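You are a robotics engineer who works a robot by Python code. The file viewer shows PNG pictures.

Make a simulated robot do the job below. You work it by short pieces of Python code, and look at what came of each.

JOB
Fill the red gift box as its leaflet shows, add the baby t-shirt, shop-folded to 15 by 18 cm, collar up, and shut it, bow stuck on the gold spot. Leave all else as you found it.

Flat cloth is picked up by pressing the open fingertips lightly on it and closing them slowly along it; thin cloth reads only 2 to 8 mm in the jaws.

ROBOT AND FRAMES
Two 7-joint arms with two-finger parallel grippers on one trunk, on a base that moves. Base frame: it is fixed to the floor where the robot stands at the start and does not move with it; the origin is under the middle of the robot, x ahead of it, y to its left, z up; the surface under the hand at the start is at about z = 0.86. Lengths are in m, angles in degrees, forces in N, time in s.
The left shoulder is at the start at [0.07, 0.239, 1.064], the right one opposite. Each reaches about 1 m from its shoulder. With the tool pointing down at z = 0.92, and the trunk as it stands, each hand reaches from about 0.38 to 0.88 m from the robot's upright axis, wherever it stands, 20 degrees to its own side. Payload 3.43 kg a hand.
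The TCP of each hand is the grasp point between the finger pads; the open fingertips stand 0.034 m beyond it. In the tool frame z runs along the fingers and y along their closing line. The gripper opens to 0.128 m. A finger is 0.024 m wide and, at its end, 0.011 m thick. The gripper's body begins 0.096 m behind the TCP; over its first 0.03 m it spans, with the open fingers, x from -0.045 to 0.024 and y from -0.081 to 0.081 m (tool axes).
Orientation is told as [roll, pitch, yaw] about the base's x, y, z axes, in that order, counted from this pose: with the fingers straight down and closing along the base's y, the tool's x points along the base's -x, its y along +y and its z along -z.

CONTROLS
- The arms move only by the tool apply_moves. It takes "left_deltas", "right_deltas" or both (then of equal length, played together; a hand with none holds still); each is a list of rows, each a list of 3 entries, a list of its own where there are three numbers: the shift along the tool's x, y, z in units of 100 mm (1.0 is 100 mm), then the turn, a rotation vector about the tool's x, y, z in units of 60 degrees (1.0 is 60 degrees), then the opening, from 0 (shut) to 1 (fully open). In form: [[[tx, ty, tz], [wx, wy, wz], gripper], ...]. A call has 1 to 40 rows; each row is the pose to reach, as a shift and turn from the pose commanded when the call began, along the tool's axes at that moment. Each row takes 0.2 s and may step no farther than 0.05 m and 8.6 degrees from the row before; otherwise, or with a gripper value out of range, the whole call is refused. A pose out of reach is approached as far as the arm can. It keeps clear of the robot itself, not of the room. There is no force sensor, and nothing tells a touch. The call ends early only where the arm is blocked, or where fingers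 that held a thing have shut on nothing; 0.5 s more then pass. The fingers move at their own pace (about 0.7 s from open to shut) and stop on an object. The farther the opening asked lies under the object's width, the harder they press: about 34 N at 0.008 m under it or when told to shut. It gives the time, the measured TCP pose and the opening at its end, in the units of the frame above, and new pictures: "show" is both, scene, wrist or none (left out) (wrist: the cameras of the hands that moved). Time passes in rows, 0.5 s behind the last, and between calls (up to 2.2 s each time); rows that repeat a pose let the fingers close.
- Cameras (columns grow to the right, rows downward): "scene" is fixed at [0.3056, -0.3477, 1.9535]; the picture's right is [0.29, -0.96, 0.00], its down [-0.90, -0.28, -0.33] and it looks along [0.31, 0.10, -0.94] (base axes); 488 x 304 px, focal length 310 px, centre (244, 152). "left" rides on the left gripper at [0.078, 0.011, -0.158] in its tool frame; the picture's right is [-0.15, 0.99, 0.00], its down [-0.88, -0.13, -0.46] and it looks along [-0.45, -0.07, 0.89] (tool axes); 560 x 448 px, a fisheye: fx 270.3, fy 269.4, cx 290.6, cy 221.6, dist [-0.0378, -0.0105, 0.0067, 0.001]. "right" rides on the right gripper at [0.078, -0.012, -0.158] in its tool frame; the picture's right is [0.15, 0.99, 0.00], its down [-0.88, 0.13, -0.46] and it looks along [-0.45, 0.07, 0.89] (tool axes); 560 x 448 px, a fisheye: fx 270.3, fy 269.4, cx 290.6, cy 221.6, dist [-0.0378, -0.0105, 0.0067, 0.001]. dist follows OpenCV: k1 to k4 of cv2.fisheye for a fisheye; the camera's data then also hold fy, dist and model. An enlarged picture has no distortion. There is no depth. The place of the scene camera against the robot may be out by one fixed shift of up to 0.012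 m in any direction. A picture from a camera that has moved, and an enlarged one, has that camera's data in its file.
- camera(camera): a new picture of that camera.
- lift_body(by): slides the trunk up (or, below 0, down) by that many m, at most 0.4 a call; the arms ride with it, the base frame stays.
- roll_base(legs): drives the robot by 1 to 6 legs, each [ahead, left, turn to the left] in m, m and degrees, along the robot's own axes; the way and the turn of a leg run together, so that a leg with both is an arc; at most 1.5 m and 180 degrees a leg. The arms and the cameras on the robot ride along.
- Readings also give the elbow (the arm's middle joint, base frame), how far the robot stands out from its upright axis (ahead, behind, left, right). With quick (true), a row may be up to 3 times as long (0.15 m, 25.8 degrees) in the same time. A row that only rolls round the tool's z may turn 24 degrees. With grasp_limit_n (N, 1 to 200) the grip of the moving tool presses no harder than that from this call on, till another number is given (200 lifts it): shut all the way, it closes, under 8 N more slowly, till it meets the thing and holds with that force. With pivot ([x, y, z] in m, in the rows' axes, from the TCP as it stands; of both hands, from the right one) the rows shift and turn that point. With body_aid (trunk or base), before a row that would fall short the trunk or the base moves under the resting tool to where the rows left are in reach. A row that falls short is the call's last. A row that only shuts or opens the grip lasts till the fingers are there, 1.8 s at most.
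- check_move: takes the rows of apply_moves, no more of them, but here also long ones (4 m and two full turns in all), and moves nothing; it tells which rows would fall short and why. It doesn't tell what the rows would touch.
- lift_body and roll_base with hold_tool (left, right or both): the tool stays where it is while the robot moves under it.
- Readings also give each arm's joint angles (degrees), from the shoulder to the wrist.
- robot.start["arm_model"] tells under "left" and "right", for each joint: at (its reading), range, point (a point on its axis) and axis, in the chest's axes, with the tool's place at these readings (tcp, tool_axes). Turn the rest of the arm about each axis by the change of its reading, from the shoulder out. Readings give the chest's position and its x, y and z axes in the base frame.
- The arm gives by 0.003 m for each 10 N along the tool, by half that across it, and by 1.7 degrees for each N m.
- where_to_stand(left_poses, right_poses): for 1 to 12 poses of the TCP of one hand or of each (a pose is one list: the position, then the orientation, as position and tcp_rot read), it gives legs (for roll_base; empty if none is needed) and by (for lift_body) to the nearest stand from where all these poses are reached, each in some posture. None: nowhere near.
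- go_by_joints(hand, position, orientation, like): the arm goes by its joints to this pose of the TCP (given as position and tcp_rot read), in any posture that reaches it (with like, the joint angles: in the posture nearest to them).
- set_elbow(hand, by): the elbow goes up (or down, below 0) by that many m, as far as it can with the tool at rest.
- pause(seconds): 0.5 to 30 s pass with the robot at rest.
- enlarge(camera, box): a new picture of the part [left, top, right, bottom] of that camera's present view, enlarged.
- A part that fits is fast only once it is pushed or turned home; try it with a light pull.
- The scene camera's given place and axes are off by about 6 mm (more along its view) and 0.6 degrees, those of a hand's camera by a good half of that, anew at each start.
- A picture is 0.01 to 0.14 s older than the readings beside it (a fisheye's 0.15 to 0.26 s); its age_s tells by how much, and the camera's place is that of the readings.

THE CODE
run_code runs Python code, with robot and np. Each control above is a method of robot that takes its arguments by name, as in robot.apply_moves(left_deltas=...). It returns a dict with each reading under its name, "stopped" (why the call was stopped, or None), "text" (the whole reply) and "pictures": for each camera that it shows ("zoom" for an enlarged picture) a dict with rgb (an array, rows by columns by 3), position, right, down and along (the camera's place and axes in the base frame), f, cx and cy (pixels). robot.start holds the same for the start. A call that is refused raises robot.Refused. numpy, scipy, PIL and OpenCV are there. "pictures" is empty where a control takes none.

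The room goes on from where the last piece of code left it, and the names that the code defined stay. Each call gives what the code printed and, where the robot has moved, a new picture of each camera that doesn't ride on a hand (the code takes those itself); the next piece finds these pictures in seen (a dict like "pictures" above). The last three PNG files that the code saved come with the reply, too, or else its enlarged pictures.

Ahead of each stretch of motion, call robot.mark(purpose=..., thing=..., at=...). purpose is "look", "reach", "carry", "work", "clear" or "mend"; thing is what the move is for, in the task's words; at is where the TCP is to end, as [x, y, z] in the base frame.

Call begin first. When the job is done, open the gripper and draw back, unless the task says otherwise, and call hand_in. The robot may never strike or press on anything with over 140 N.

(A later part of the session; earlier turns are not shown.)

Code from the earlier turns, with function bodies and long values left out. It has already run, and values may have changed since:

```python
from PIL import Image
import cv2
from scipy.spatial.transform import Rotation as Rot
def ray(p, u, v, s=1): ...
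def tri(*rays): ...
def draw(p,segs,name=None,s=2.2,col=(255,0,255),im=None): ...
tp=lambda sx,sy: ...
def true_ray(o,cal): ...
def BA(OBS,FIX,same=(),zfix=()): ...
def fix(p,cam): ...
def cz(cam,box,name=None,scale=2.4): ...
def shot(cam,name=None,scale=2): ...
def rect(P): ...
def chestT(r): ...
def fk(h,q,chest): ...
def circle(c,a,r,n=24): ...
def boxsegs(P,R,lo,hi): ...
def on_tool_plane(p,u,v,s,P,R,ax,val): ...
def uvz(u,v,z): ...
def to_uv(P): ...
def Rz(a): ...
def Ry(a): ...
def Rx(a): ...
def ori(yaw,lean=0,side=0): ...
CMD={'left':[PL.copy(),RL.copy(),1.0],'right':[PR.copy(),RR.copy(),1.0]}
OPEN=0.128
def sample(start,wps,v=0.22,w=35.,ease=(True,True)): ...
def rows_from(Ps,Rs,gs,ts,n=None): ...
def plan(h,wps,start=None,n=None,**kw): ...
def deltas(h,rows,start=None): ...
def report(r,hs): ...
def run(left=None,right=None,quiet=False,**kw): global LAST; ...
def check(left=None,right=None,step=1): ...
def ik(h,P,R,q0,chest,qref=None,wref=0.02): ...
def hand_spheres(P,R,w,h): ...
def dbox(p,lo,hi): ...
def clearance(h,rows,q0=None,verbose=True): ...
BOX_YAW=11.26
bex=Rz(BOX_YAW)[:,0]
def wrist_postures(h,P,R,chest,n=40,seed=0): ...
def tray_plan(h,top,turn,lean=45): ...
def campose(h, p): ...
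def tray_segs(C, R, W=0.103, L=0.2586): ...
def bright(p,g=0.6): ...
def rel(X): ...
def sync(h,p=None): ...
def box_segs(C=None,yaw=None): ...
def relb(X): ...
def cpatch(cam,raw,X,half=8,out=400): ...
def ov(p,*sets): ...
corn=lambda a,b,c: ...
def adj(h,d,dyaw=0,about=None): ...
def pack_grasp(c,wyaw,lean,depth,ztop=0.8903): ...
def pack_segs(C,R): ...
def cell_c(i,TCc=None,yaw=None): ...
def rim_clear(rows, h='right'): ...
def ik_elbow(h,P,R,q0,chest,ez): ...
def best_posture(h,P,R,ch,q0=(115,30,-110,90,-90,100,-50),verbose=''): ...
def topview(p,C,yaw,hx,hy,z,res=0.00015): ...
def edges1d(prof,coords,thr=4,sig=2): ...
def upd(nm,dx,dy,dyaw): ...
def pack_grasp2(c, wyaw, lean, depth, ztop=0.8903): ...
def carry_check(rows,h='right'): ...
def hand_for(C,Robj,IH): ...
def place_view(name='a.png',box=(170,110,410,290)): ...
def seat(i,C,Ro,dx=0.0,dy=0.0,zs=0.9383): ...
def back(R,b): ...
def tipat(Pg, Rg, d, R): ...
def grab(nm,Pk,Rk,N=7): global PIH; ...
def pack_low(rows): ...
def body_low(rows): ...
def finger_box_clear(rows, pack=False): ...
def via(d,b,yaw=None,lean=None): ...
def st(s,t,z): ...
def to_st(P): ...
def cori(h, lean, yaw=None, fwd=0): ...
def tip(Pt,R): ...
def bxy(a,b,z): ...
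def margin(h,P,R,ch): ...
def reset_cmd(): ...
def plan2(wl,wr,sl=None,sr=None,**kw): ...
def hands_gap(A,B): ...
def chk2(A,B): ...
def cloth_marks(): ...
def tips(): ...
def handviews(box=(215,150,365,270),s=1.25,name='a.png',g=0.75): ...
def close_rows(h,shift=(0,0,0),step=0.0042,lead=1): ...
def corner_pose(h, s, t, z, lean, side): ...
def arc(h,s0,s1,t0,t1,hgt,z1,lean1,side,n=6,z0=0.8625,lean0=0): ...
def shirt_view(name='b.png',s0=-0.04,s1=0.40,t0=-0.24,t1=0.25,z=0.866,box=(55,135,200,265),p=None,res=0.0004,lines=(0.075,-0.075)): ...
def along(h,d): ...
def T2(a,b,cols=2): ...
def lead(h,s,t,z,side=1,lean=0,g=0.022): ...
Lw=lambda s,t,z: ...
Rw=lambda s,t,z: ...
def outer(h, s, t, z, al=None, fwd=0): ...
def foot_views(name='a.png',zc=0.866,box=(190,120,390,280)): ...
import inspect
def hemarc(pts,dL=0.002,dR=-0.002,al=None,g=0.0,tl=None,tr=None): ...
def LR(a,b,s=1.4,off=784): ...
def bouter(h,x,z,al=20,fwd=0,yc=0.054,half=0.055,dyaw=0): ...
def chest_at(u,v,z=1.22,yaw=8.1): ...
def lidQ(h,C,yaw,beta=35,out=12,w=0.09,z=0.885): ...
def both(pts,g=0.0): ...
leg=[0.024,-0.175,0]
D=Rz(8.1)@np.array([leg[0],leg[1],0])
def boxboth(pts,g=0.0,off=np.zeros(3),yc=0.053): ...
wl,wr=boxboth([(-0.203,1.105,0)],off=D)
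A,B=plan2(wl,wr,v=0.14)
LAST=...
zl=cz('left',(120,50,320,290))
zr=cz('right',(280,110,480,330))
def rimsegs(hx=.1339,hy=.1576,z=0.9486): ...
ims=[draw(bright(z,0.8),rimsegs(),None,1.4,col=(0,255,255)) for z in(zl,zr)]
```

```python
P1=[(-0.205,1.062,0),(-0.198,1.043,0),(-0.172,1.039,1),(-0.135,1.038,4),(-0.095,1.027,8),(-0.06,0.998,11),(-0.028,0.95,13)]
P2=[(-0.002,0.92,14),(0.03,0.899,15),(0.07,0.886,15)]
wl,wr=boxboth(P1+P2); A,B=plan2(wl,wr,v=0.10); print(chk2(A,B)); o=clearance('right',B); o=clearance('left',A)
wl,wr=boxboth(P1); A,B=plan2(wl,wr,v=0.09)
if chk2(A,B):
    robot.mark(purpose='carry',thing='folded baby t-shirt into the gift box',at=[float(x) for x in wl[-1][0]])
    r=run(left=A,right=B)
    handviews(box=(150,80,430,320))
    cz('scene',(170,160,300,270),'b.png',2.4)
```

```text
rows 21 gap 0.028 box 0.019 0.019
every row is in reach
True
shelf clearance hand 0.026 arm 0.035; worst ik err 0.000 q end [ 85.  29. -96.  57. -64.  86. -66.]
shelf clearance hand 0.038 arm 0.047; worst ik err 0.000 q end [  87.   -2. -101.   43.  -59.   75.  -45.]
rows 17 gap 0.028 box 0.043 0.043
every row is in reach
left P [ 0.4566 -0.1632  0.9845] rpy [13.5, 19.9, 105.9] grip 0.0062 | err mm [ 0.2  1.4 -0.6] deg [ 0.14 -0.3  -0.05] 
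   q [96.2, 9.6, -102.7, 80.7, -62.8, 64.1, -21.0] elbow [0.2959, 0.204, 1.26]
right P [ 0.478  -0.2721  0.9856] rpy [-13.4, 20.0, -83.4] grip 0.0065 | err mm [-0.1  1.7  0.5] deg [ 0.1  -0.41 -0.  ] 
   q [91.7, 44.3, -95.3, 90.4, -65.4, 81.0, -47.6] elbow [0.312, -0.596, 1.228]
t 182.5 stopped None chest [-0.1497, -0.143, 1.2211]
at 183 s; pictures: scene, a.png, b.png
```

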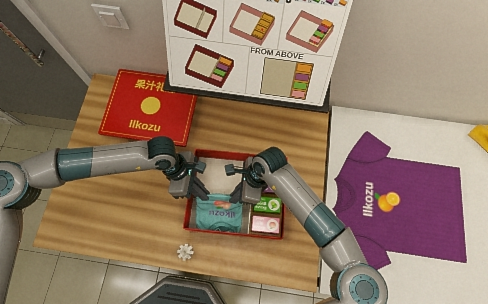

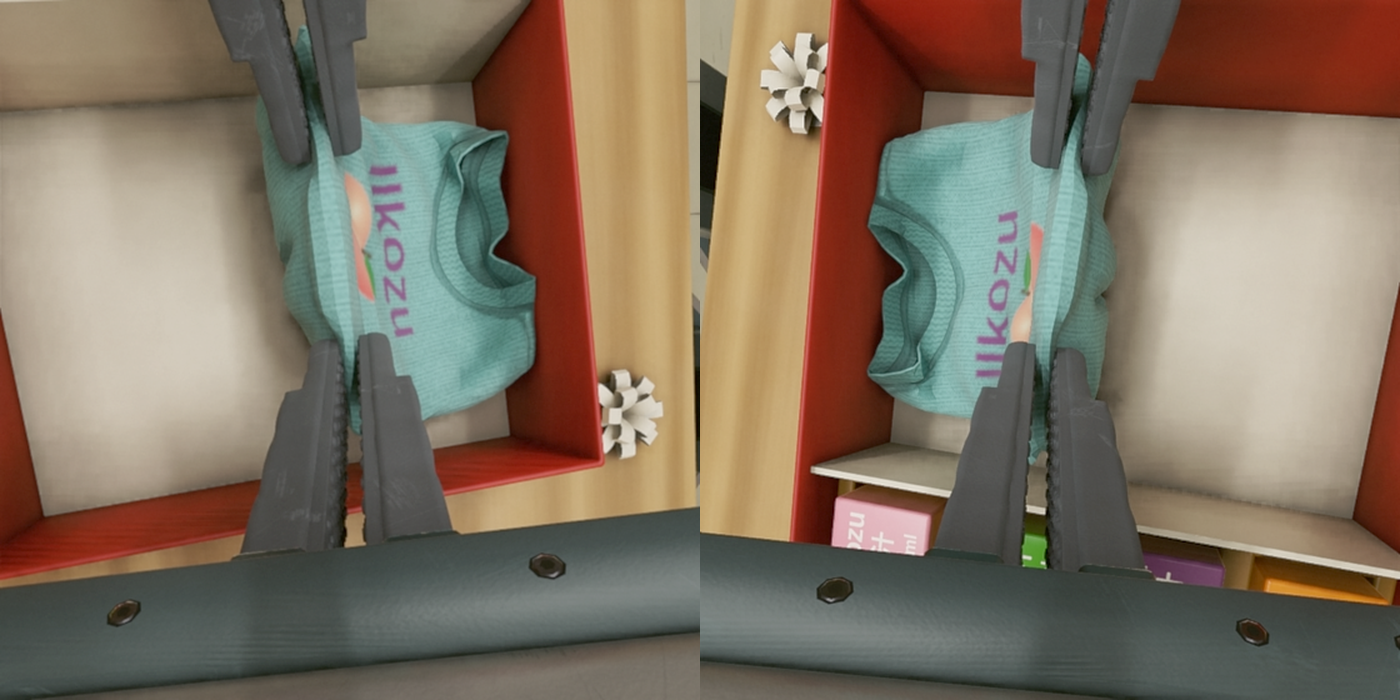

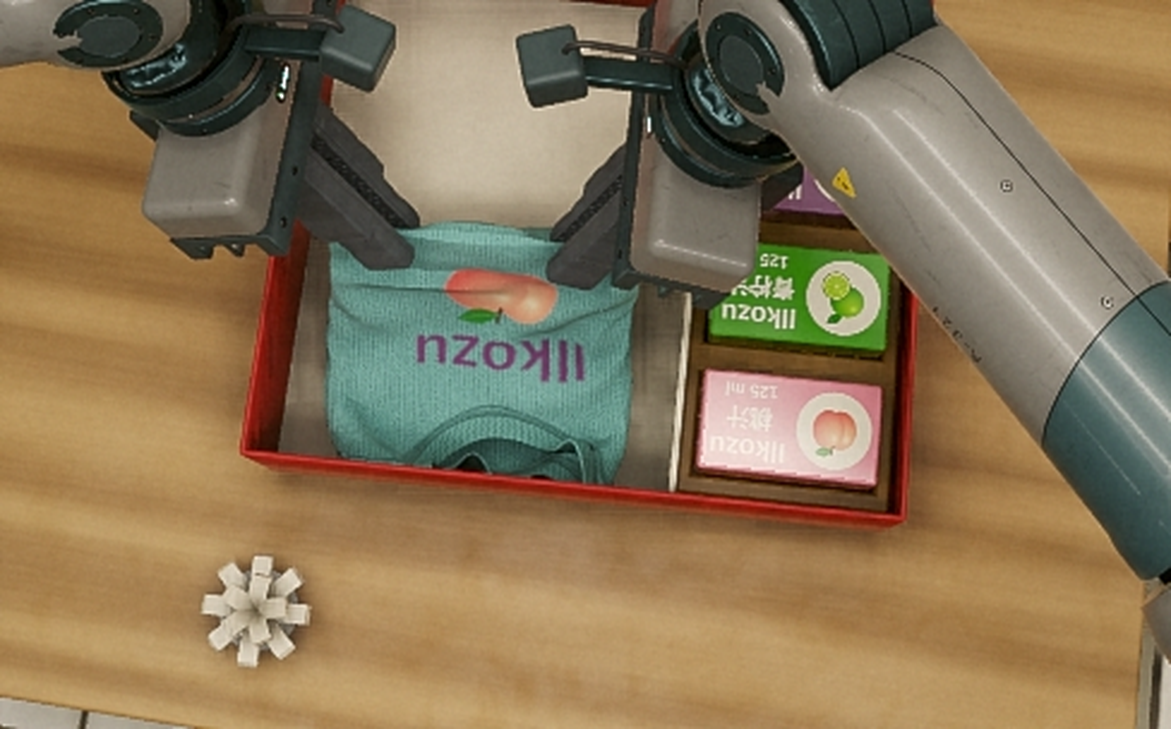

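```python
zl=cz('left',(230,105,380,255)); zr=cz('right',(195,115,345,265))
ims=[np.array(Image.fromarray(bright(z,0.7)['rgb']).resize((784,784),Image.LANCZOS)) for z in(zl,zr)]
Image.fromarray(np.concatenate(ims,1)).save('a.png')
```

```text
at 183 s; pictures: a.png
```

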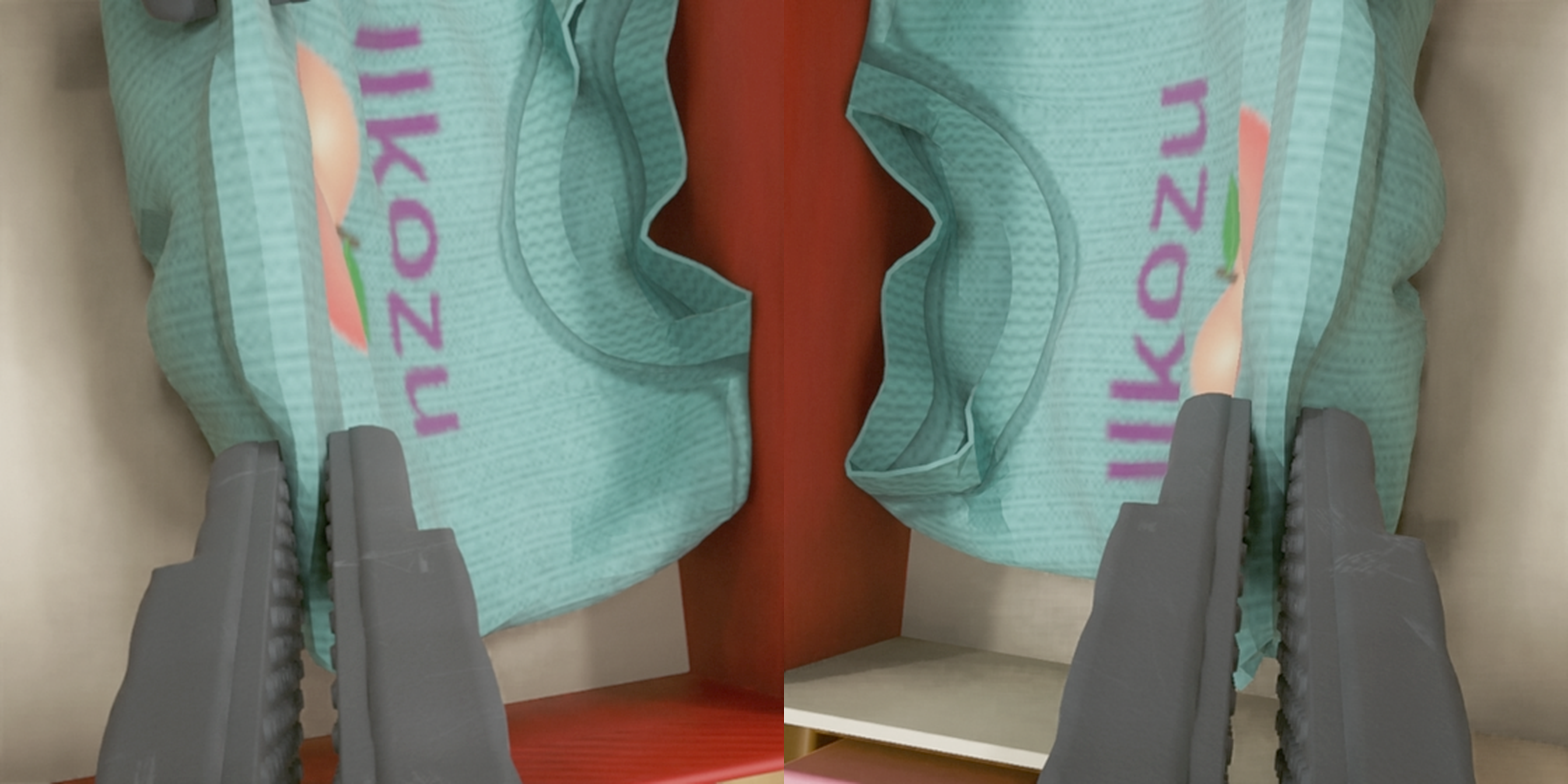

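```python
P2=[(0.008,0.938,13),(0.042,0.917,13),(0.066,0.897,13),(0.078,0.882,13)]
wl,wr=boxboth(P2); A,B=plan2(wl,wr,v=0.075); o=clearance('right',B); o=clearance('left',A)
if chk2(A,B):
    robot.mark(purpose='carry',thing='folded baby t-shirt into the gift box',at=[float(x) for x in wl[-1][0]])
    r=run(left=A,right=B)
    handviews(box=(150,80,430,320))
    cz('scene',(170,140,300,250),'b.png',2.4)
```

```text
shelf clearance hand 0.028 arm 0.037; worst ik err 0.000 q end [ 85.  29. -96.  57. -65.  84. -66.]
shelf clearance hand 0.040 arm 0.049; worst ik err 0.000 q end [  87.   -1. -101.   44.  -60.   73.  -44.]
rows 10 gap 0.03 box 0.018 0.018
every row is in reach
left P [ 0.5601 -0.1431  0.9173] rpy [13.8, 19.8, 105.9] grip 0.0062 | err mm [-0.2  0.8  0.2] deg [ 0.16  0.   -0.15] 
   q [86.9, -0.4, -100.8, 46.6, -61.3, 73.0, -43.4] elbow [0.308, 0.13, 1.192]
right P [ 0.5819 -0.2514  0.9188] rpy [-13.6, 19.8, -83.4] grip 0.0065 | err mm [-0.2  1.7  1.7] deg [-0.12 -0.25  0.06] 
   q [85.2, 29.9, -94.5, 59.1, -66.4, 84.3, -64.4] elbow [0.356, -0.499, 1.187]
t 185.1 stopped None chest [-0.1494, -0.1428, 1.2212]
at 186 s; pictures: scene, a.png, b.png
```

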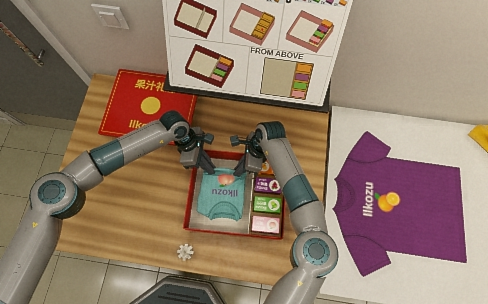

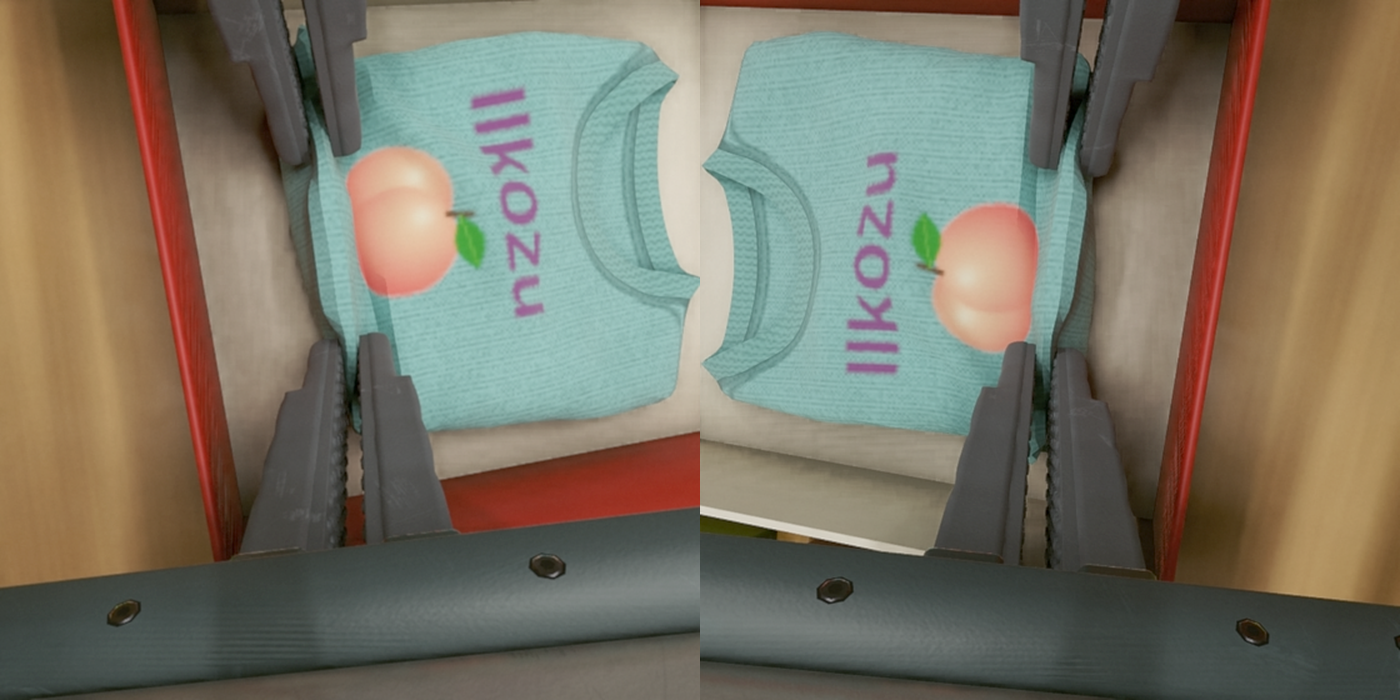

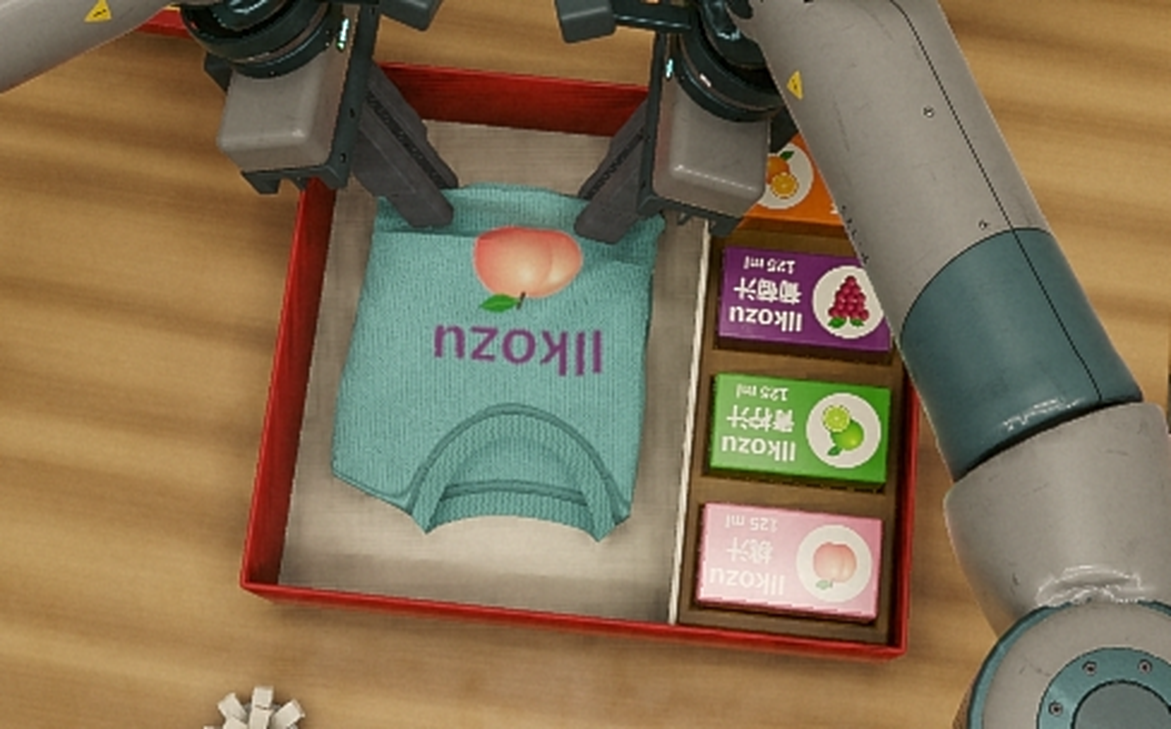

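```python
P3=[(0.081,0.881,11,0.012),(0.086,0.881,6,0.021),(0.093,0.888,2,0.021),(0.091,0.91,0,0.021),(0.075,0.945,-2,0.021)]
wl,wr=boxboth(P3); A,B=plan2(wl,wr,v=0.07,w=14); o=clearance('right',B); o=clearance('left',A)
print(finger_box_clear(A))
if chk2(A,B):
    robot.mark(purpose='clear',thing='let go of the folded baby t-shirt',at=[float(x) for x in wl[-1][0]])
    r=run(left=A,right=B)
    handviews(box=(150,80,430,320))
    zs=cz('scene',(170,140,300,250),'b.png',2.4)
```

```text
shelf clearance hand 0.030 arm 0.039; worst ik err 0.000 q end [ 90.  40. -93.  80. -74.  73. -56.]
shelf clearance hand 0.042 arm 0.051; worst ik err 0.000 q end [  96.    6. -105.   70.  -72.   60.  -28.]
[0.016, 0.012, 0.011, 0.009, 0.008, 0.011, 0.017, 0.024, 0.031, 0.034]
rows 10 gap 0.03 box 0.008 0.008
every row is in reach
left P [ 0.5488 -0.145   0.981 ] rpy [-2.0, 20.5, 100.6] grip 0.0209 | err mm [ 0.6  1.3 -0. ] deg [-0.04  0.12  0.04] 
   q [97.4, 6.8, -105.9, 71.2, -70.2, 58.9, -28.0] elbow [0.299, 0.184, 1.267]
right P [ 0.57   -0.254   0.9816] rpy [2.1, 20.4, -78.1] grip 0.0197 | err mm [0.1 1.5 0.6] deg [-0.09  0.01 -0.1 ] 
   q [91.5, 40.1, -94.8, 81.2, -73.0, 72.4, -55.3] elbow [0.328, -0.569, 1.227]
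t 188.1 stopped None chest [-0.1497, -0.143, 1.2208]
at 188 s; pictures: scene, a.png, b.png
```

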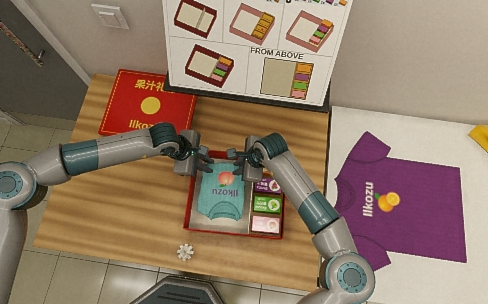

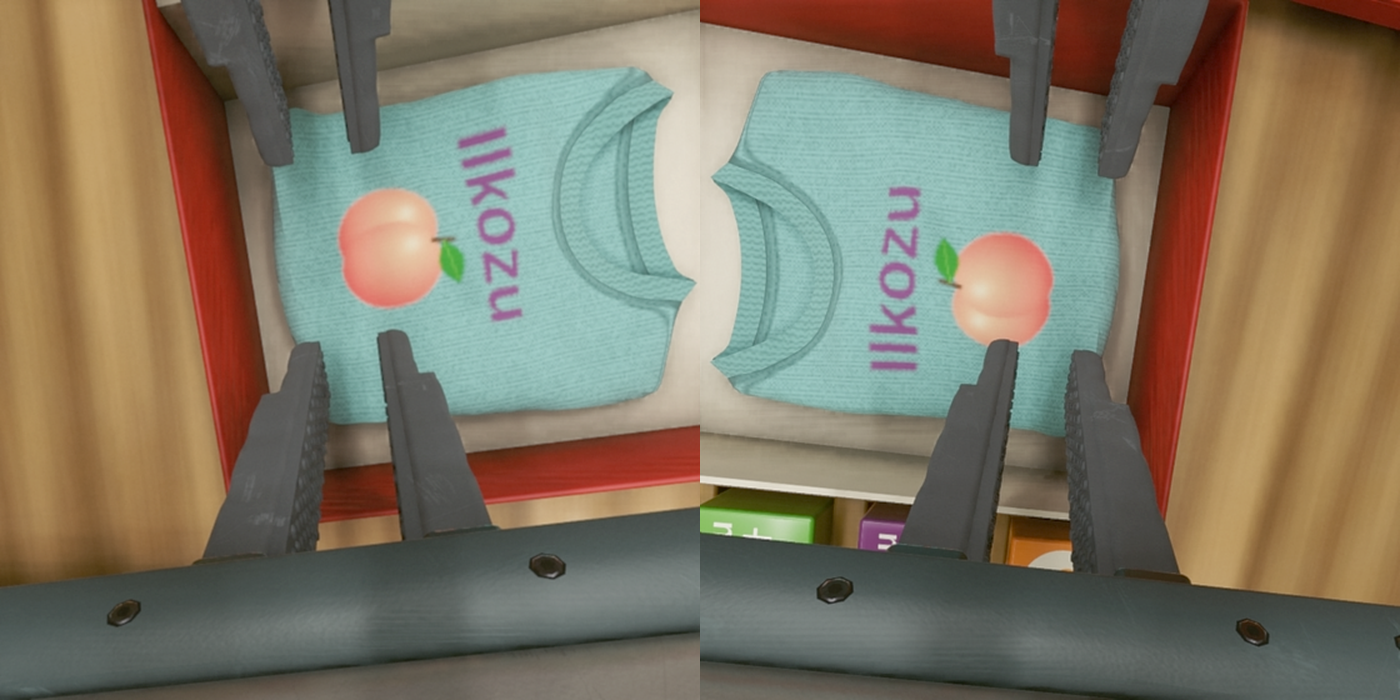

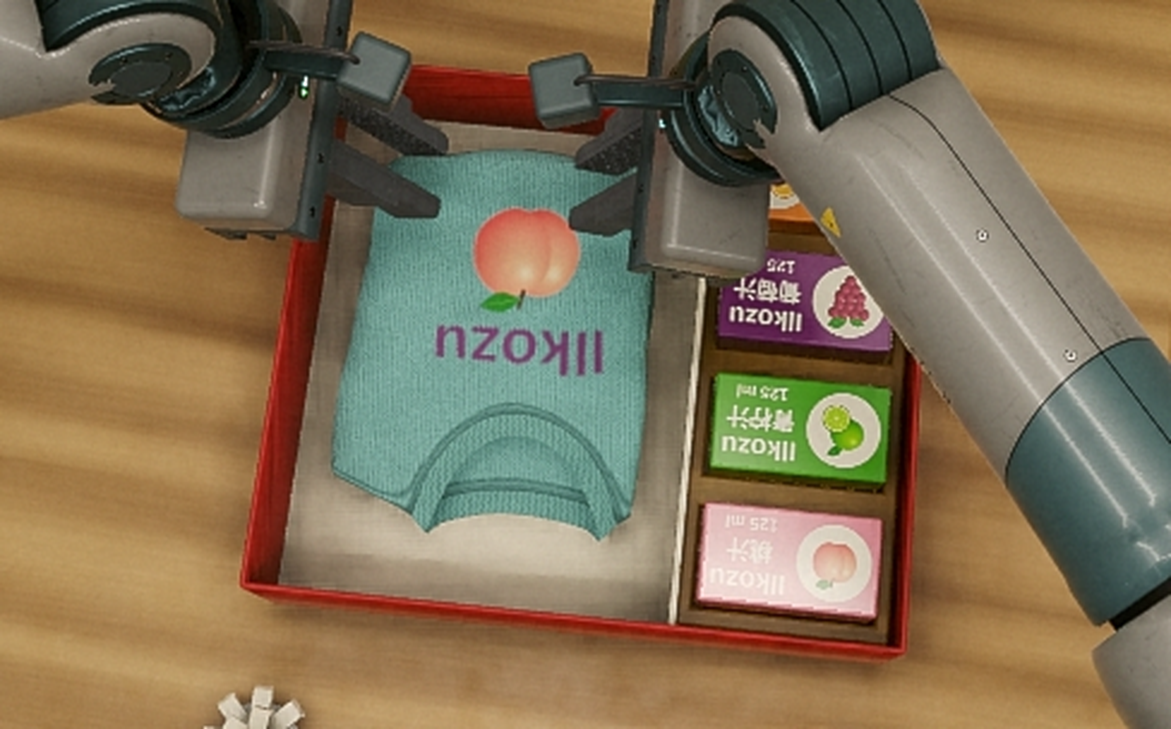

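```python
def boxview(p,x0=-0.135,x1=0.135,y0=-0.05,y1=0.16,z=0.872,res=0.0003):
    im,xs,ys=topview(p,bxy((x0+x1)/2,(y0+y1)/2,0),BOX_YAW,(x1-x0)/2,(y1-y0)/2,z,res); im=im.copy()
    for y in np.arange(-0.2,0.21,0.02):
        c=int(round((y1-y)/res))
        if 0<c<im.shape[1]:
            for r_ in range(0,im.shape[0],20): cv2.line(im,(c,r_),(c,r_+1),(0,0,200),1)
            cv2.putText(im,'%d'%round(y*1000),(c-12,12),cv2.FONT_HERSHEY_SIMPLEX,0.4,(0,0,255),1)
    for x in np.arange(-0.2,0.21,0.02):
        r_=int(round((x1-x)/res))
        if 0<r_<im.shape[0]:
            cv2.putText(im,'%d'%round(x*1000),(2,r_+4),cv2.FONT_HERSHEY_SIMPLEX,0.4,(0,0,255),1)
            for c in range(30,im.shape[1],20): cv2.line(im,(c,r_),(c+1,r_),(0,0,200),1)
    return im
zl=cz('left',(225,70,455,300)); zr=cz('right',(125,70,355,300))
Image.fromarray(np.concatenate([boxview(z) for z in(zl,zr,zs)],1)).save('a.png')
ims=[np.array(Image.fromarray(bright(z,0.9)['rgb']).resize((784,784),Image.LANCZOS)) for z in(zl,zr)]
Image.fromarray(np.concatenate(ims,1)).save('b.png')
```

```text
at 188 s; pictures: b.png
```

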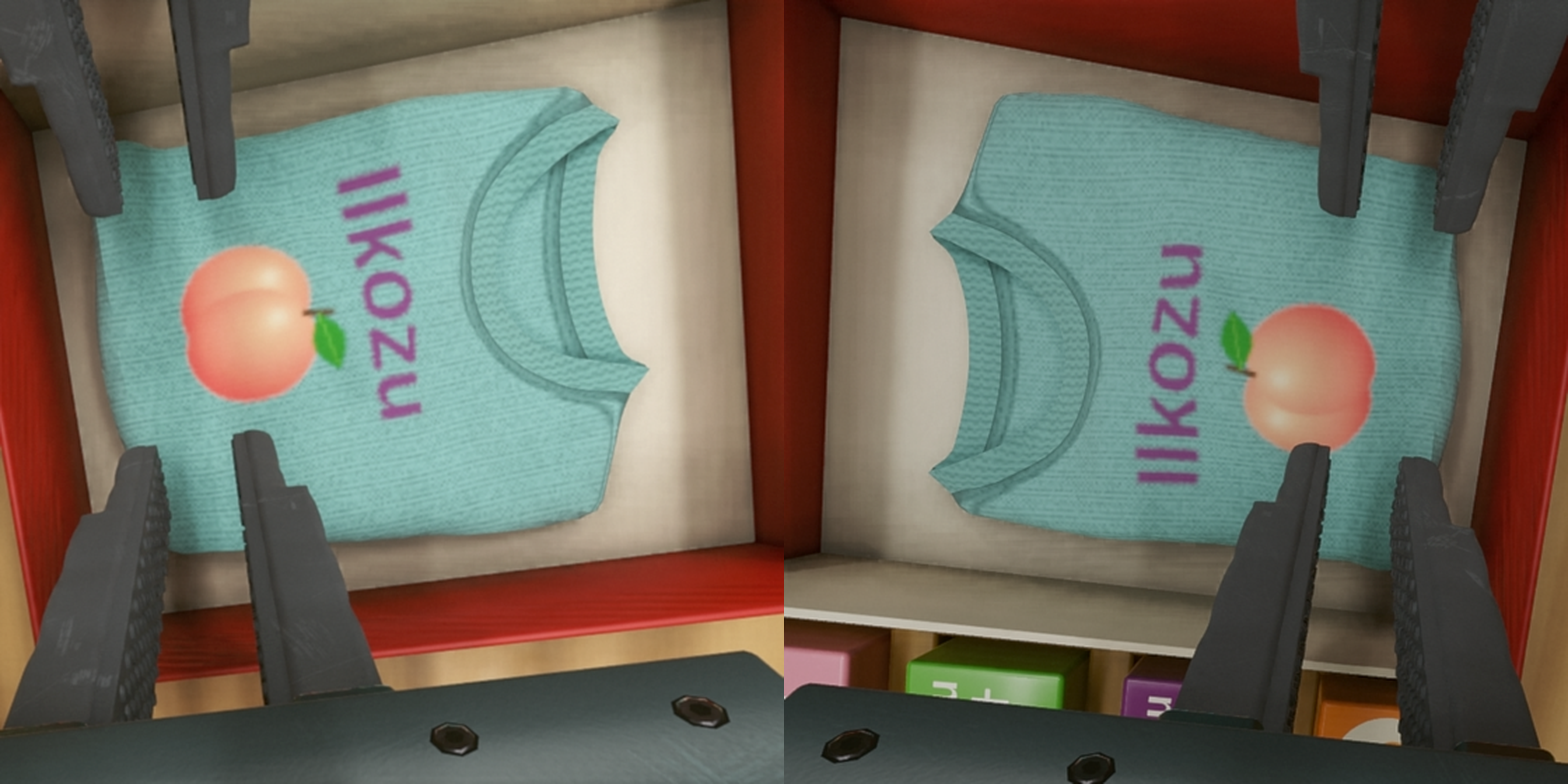

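```python
def LRb(a,b,s=1.4,off=784):
    X,e=tri(ray(zl,*a,s),ray(zr,b[0]-off,b[1],s)); print(relb(X),np.round(e[0]*1000,1)); return X
LRb((619,122),(929,471)); LRb((649,369),(930,232)); LRb((598,511),(1003,95)); LRb((333,313),(1228,369)); LRb((339,369),(1236,310)); LRb((186,333),(1371,377)); LRb((398,167),(1139,484)); LRb((421,410),(1163,247))
Image.fromarray(np.concatenate([boxview(z,z=0.874,res=0.0004) for z in(zl,zr,zs)],1)).save('c.png')
```

```text
[-88.5  -8.5 873.3] 0.4
[-94.9  81.8 869.8] 0.5
[-70.5 133.6 873.1] 0.8
[ 23.4  45.2 886.7] 0.3
[ 24.5  66.3 891.4] 0.5
[ 76.8  47.5 906.9] 0.3
[ -5.7  -2.4 885.3] 0.3
[ -4.4  85.3 887.5] 0.4
at 188 s; pictures: c.png
```

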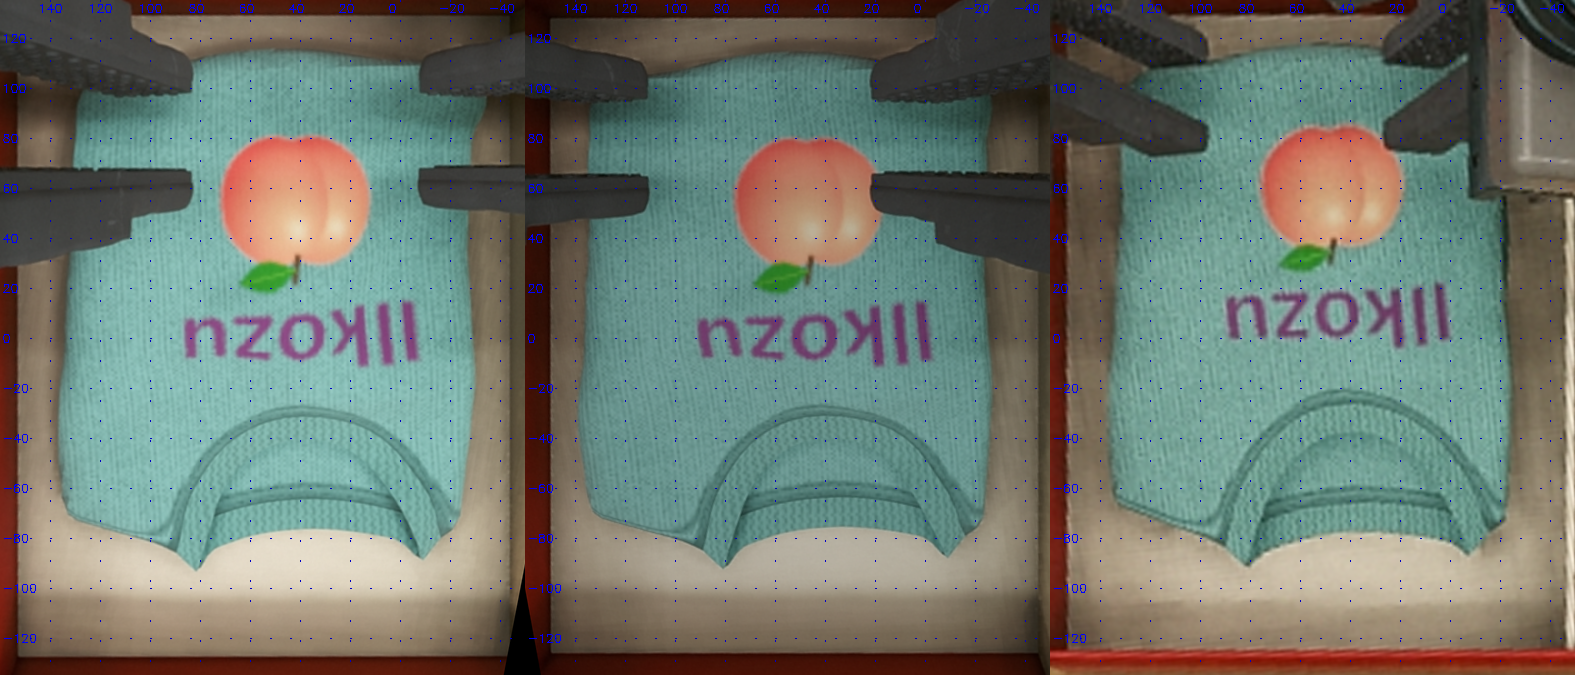

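```python
from scipy import ndimage as ndi
def heightmap(pa,pb,x0=-0.11,x1=0.13,y0=-0.045,y1=0.15,res=0.0005,zs_=np.arange(0.862,0.922,0.001),win=11,C=None,yaw=None):
    sc=[]
    C=bxy((x0+x1)/2,(y0+y1)/2,0) if C is None else C; yaw=BOX_YAW if yaw is None else yaw
    for z in zs_:
        g=[]
        for p in(pa,pb):
            im,xs,ys=topview(p,C,yaw,(x1-x0)/2,(y1-y0)/2,z,res); im=im.astype(np.float32).mean(2)
            im=ndi.gaussian_filter(im,0.7)-ndi.gaussian_filter(im,4); g.append(im)
        f=lambda a: ndi.gaussian_filter(a,win/2)
        sc.append(f(g[0]*g[1])/np.sqrt(f(g[0]**2)*f(g[1]**2)+1e-3))
    sc=np.array(sc); return zs_[sc.argmax(0)],sc.max(0),xs+(x0+x1)/2,ys+(y0+y1)/2
zl=cz('left',(250,90,425,265)); zr=cz('right',(155,90,330,265))
H,Sc,xs,ys=heightmap(zl,zr)
def showH(H,Sc,name,s=2,lo=0.862,hi=0.912):
    im=cv2.applyColorMap(np.clip((H-lo)/(hi-lo)*255,0,255).astype(np.uint8),cv2.COLORMAP_TURBO)[:,:,::-1].copy(); im[Sc<0.35]=0
    Image.fromarray(im).resize((im.shape[1]*s,im.shape[0]*s),Image.NEAREST).save(name)
showH(H,Sc,'a.png')
print('      ',' '.join('%4d'%(y*1000) for y in np.arange(0.13,-0.03,-0.015)))
for x in np.arange(0.115,-0.09,-0.01):
    i=np.abs(xs-x).argmin(); print('%5d '%(x*1000),' '.join(('%4.0f'%((H[i,np.abs(ys-y).argmin()]-0.864)*1000) if Sc[i,np.abs(ys-y).argmin()]>0.35 else '   .') for y in np.arange(0.13,-0.03,-0.015)))
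```

```text
130  115  100   85   70   55   40   25   10   -5  -19
  115     .    .    .    .   -1   19    .    .    .    .    .
  105     .    .    .    .   29   55   34    9    .    .    .
   95    26    .    .    .   29   30   35   55    .    .   13
   85    26   28   27   27   25   26   30   35   35   34    2
   75    25   25   25   25   23   23   27   31   29   30   58
   65     .    .    .    .   25   24   25    .    .    .    .
   55    21    .   58    .   26   24   25   45    .    .    .
   45     .    .   58   25   25   24   25   27   29    .    .
   35    42    .   26   24   24   26   27   29   27   29    .
   25    35   28   27   25   26   28   29   29   25   30   29
   15    29   26   27   27   28   30   29   25   24   29   22
    5    21   24   25   26   27   29   28   24   24   28   17
   -4    16   24   24   23   23   26   27   24   25   28   11
  -14     .   23   21   17   18   22   23   23   25   26    5
  -24     .   21   18   15   15   19   12   12   21    .    .
  -34     .   19   15   13   14   14   13   13   13   18    .
  -44     .   17   12   11   11   30   31   -2   13   16    .
  -54     .   16   11   10    7   27   48    4   -2   16    .
  -64     .    .   11    9    8   27   28   -2   -2   17    .
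  -74     .    3    .    8   56   56   58    4    4    .    .
  -84     .   -2    .   37   36   36   38    .    .    .    .
at 188 s; pictures: a.png
```

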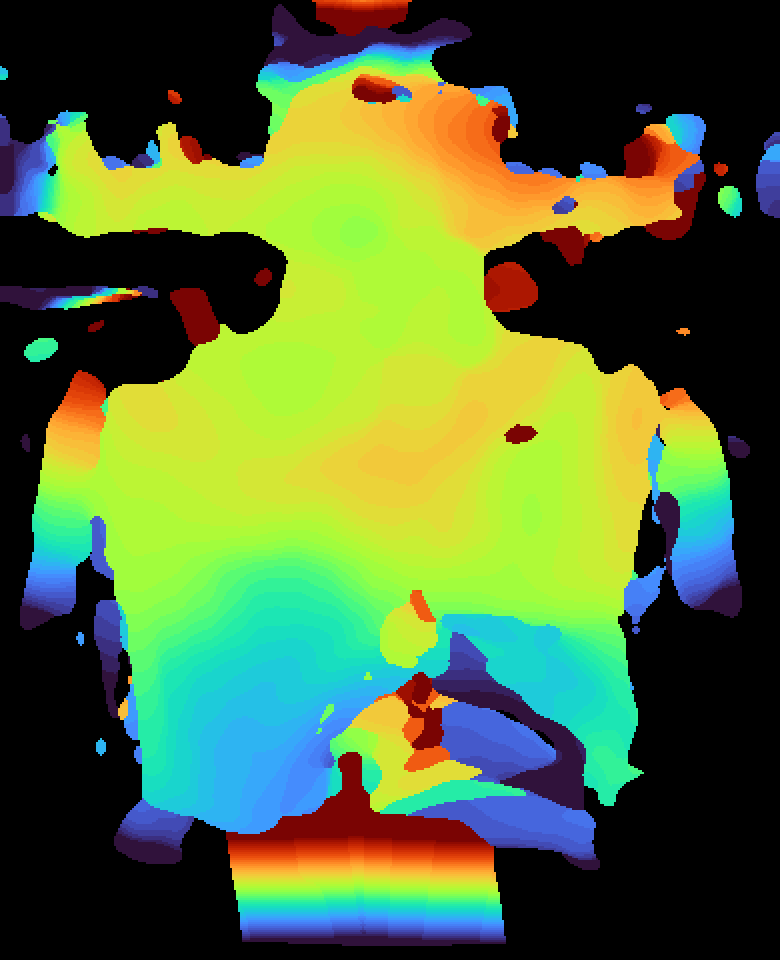

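```python
FLOOR=0.864
def astride(h,xf,zf,w,fwd,al=20.5):
    # pose with the far finger's inner, outer-side tip corner at (xf, zf)
    P,R=bouter(h,xf,zf,al=al,fwd=fwd,yc=0.053); y=R[:,1]*np.sign(R[:,1]@bex)
    return P-y*w/2,R,w
W0=0.064
def ab(pts):
    wl=[(*astride('left',x-0.004,FLOOR+z,w,fw),sp) for x,z,w,fw,sp in pts]; wr=[(*astride('right',x,FLOOR+z,w,fw),sp) for x,z,w,fw,sp in pts]
    return wl,wr
wl,wr=ab([(0.106,0.066,0.045,-4,0.06),(0.111,0.048,W0,-5,0.06),(0.111,0.030,W0,-5,0.05),(0.111,0.0175,W0,-5,0.04),(0.098,0.014,W0,-2,0.04),(0.084,0.008,W0,4,0.04)])
A,B=plan2(wl,wr,w=14); o=clearance('right',B)
print(finger_box_clear(A)); print(finger_box_clear(B))
for w in wr:
    P,R=w[:2]; y=R[:,1]*np.sign(R[:,1]@bex); c=P+R@np.array([-.012,0,.034]); print(relb(c-y*w[2]/2),relb(c+y*w[2]/2))
print(chk2(A,B))
```

```text
shelf clearance hand 0.060 arm 0.091; worst ik err 0.000 q end [ 86.  39. -96.  78. -72.  72. -58.]
[0.028, 0.019, 0.015, 0.012, 0.011, 0.011, 0.011, 0.012, 0.018, 0.018, 0.017, 0.016]
[0.026, 0.015, 0.011, 0.009, 0.007, 0.007, 0.007, 0.008, 0.016, 0.018, 0.017, 0.016]
[ 61.1  -2.  926.9] [106.  -2. 930.]
[ 47.2  -2.  906.4] [111.  -2. 912.]
[ 47.2  -2.  888.4] [111.  -2. 894.]
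[ 47.2  -2.  875.9] [111.   -2.  881.5]
[ 34.   -2.  875.8] [ 98.  -2. 878.]
[ 20.2  -2.  876.5] [ 84.  -2. 872.]
rows 12 gap 0.03 box 0.011 0.007
every row is in reach
True
at 188 s; pictures: scene
```

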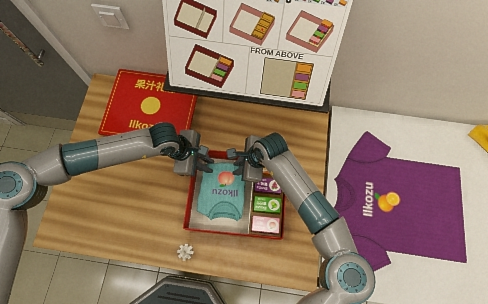

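```python
robot.mark(purpose='mend',thing='shorten the fold of the baby t-shirt to 18 cm',at=[float(x) for x in wl[-1][0]])
r=run(left=A,right=B)
handviews(box=(150,80,430,320))
zs=cz('scene',(170,140,300,250),'b.png',2.4)
for h in('left','right'):
    P,R=campose(h,shot(h)); w=LAST[h+'_grip_width']; y=R[:,1]*np.sign(R[:,1]@bex); c=P+R@np.array([-.012,0,.034]); print(h,relb(c-y*w/2),relb(c+y*w/2))
```

```text
left P [ 0.5254 -0.1496  0.9102] rpy [4.2, 20.3, 102.6] grip 0.0636 | err mm [-0.1  1.2  0. ] deg [ 0.16 -0.03 -0.13] 
   q [90.9, 6.3, -106.5, 69.9, -69.9, 58.2, -29.2] elbow [0.303, 0.181, 1.219]
right P [ 0.5515 -0.2576  0.911 ] rpy [-4.3, 20.4, -80.3] grip 0.0636 | err mm [0.3 1.7 0.8] deg [-0.05  0.02 -0.06] 
   q [85.5, 38.8, -95.7, 78.6, -72.5, 72.2, -56.9] elbow [0.331, -0.561, 1.19]
t 191.0 stopped None chest [-0.1493, -0.143, 1.2208]
left [ 16.5 108.8 876.6] [ 80.  108.8 872.3]
right [ 20.9  -1.3 877. ] [ 84.4  -1.3 872.4]
at 191 s; pictures: scene, a.png, b.png
```

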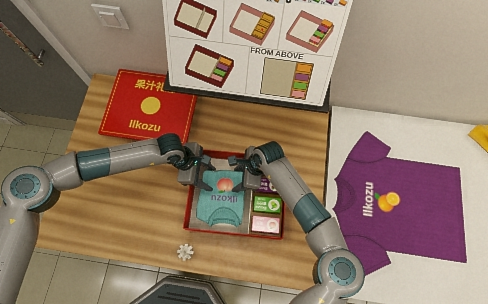

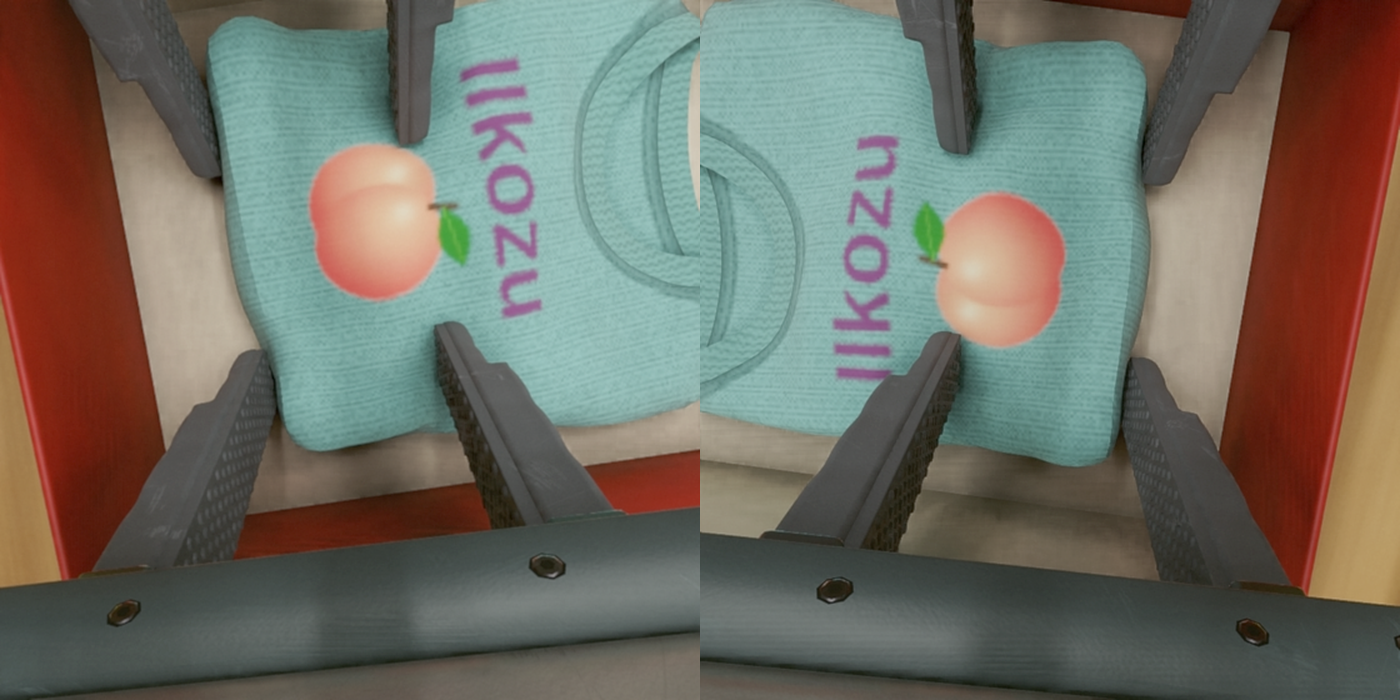

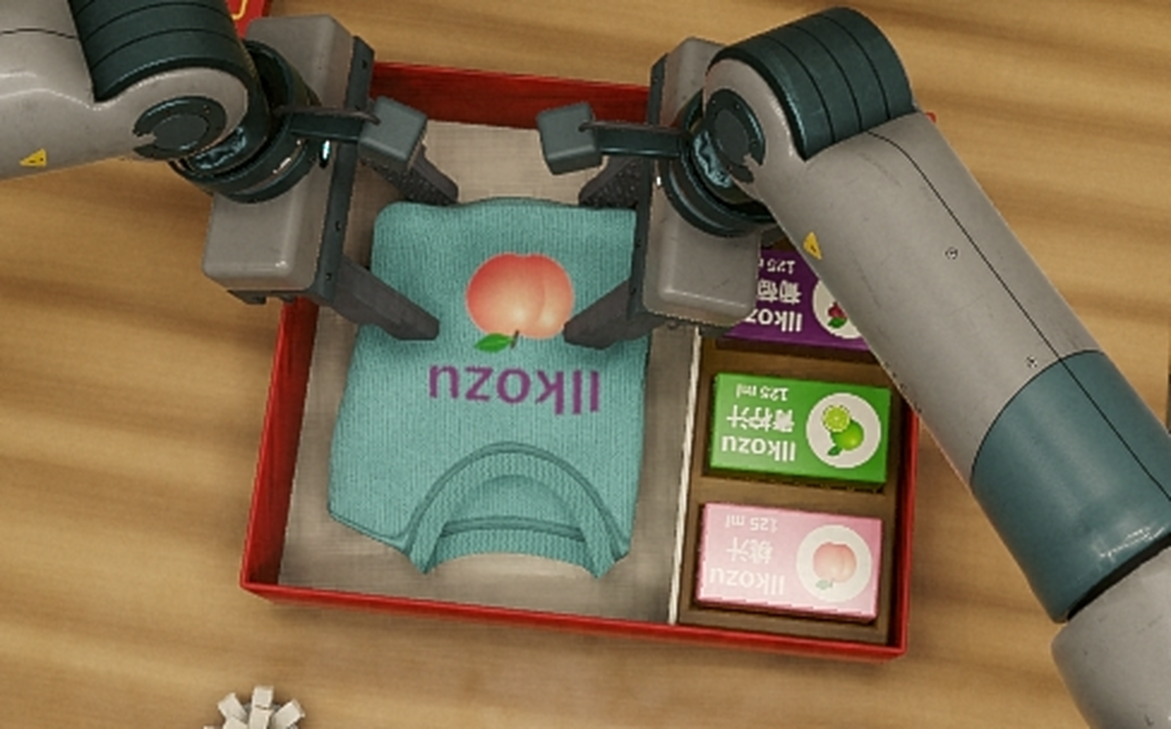

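```python
def prof(show=None,bl=(250,100,440,290),br=(140,100,330,290),x0=-0.13,x1=0.13):
    global zl,zr
    zl=cz('left',bl); zr=cz('right',br)
    H,Sc,xs,ys=heightmap(zl,zr,x0=x0,x1=x1,zs_=np.arange(0.862,0.93,0.001))
    Y=np.arange(0.125,-0.025,-0.0125)
    print('      ',' '.join('%4d'%(y*1000) for y in Y))
    for x in np.arange(0.115,-0.11,-0.01):
        i=np.abs(xs-x).argmin(); print('%5d '%(x*1000),' '.join(('%4.0f'%((H[i,np.abs(ys-y).argmin()]-0.864)*1000) if Sc[i,np.abs(ys-y).argmin()]>0.45 else '   .') for y in Y))
    if show: showH(H,Sc,show)
prof()
wl,wr=ab([(0.084,0.0095,0.056,4.5,0.03),(0.084,0.0105,0.049,4.5,0.03),(0.084,0.011,0.042,4.5,0.03),(0.084,0.0115,0.035,4.5,0.03)])
def slow(wl,wr,k=2):
    A=[];B=[]
    for w,h,O in((wl,'left',A),(wr,'right',B)):
        P0,R0,g0=CMD[h]
        for P,R,g,*_ in w:
            for i in range(1,k+1):
                f=i/k; O.append((P0+(P-P0)*f,(Rot.from_rotvec(Rot.from_matrix(R@R0.T).as_rotvec()*f).as_matrix()@R0),g0+(g/OPEN-g0)*f))
            P0,R0,g0=P,R,g/OPEN
    return A,B
A,B=slow(wl,wr)
if chk2(A,B):
    robot.mark(purpose='mend',thing='shorten the fold of the baby t-shirt to 18 cm',at=[float(x) for x in wl[-1][0]])
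    r=run(left=A,right=B)
    handviews(box=(150,80,430,320))
    zs=cz('scene',(170,140,300,250),'b.png',2.4)
    prof()
```

```text
125  112  100   87   75   62   50   37   25   12    0  -12
  115     .    .    .    .    .    .    .    .    .    .    .    .
  105     .    .    .    .    .    .    .    .    .    .    .    .
   95     .    .    .    .   -2    .    .    .    .    .    .    .
   85     .    .    .   66   65    .    .    .    .    .    .    .
   75     .    .    .    .   23    .    .    .    .    .    .    .
   65     .    .    .   26   22    .    .    .    .    .    .    .
   55     .    .    1   24   19   11   55   23   25    .    .    .
   45     .    .   -1   22   18   16   18   18   21    .    .    .
   35     .    .    .   18   18   20   34   19   18    .    .    .
   25     .    .    .   18   20   21   24   20   17   15    .    .
   15     .    .   10   16   19   22   25   25   18    .    .    .
    5     .    .    .   18   21   22   26   26   22    .    .    .
   -4     .    .    .   22   25   27   27   28   25    .    .    .
  -14     .    .    0   23   24   25   27   27   26   -2    .    .
  -24     .    .    .   20   22   23   25   25   23   10    .    .
  -34     .    .    .    .   15   18   21   21    .    .    .    .
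  -44     .    .    .    .   12   13   12   21   15    .    .    .
  -54     .    .    .   11    9    9    1   10   10    .    .    .
  -64     .    .    .    .    7    6   21   21   -2    .    .    .
  -74     .    .    .    7    5    1    0    0    0    .    .    .
  -84     .    .    .    6    4    0    0   10    1    .    .    .
  -94     .    .    .    5   34    0    0    0    0    .    .    .
 -104     .    .    .   19   20    .    .    .    .    .    .    .
rows 8 gap 0.03 box 0.017 0.016
every row is in reach
left P [ 0.54   -0.1467  0.9128] rpy [4.9, 20.4, 102.8] grip 0.0341 | err mm [-0.   1.3 -0. ] deg [ 0.01  0.1  -0.17] 
   q [90.1, 5.2, -105.3, 65.1, -68.2, 60.5, -32.8] elbow [0.304, 0.173, 1.214]
right P [ 0.5662 -0.2549  0.9134] rpy [-5.0, 20.5, -80.5] grip 0.0348 | err mm [0.5 1.5 0.6] deg [ 0.03  0.19 -0.01] 
   q [85.4, 36.8, -95.1, 73.8, -71.3, 74.0, -59.3] elbow [0.338, -0.547, 1.189]
t 193.1 stopped None chest [-0.1493, -0.1428, 1.2208]
        125  112  100   87   75   62   50   37   25   12    0  -12
  115     .    .    .    .    .    .    .    .    .    .    .    .
  105     .    .    .    .   29    .    .    .    .    .    .    .
   95     .    .    .    .   -2    .    .    .    .    .    .    .
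   85     .    .    .    .   18    .   66   53   47   33    .    .
   75     .    .    .   38   31    9    .   35   43    .    .    .
   65     .    .    .   34    .    .    .    .    .    .    .    .
   55     .    .    .   31    .   20   32   27   23   15    .    .
   45     .    .   17   20   20   40   36   21   18    .    .    .
   35     .    .    6   20   23   26   25   22   21    .    .    .
   25     .    .   14   18   20   23   25   25   21    .    0    .
   15     .    .    .   19   20   23   25   25   22   -1    .    .
    5     .    .    .   21   22   24   25   26   22    .    .    .
   -4     .    .    .   21   22   23   25   25   23   25    .    .
  -14     .    .    .   20   21   23   25   24   23   22   -2    .
  -24     .    .    .    .   18   20   22   22   22   -2    .    .
  -34     .    .    .   14   15   17   23   20    .    .    .    .
  -44     .    .    .   11   11   10   12   21   14    .    .    .
  -54     .    .    .    8    8   27   22   10   10    .    .    .
  -64     .    .    .    7    5    1   19    1    8    .    .    .
  -74     .    .    .    6    0    0   10    2    2    .    .    .
  -84     .    .    .    6   -1    0    0    0    1    .    .    .
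  -94     .    .    .   17   18    .    .    .    .    .    .    .
 -104     .    .   -2    4    5    .    .    .    .    .    .    .
at 193 s; pictures: scene, a.png, b.png
```

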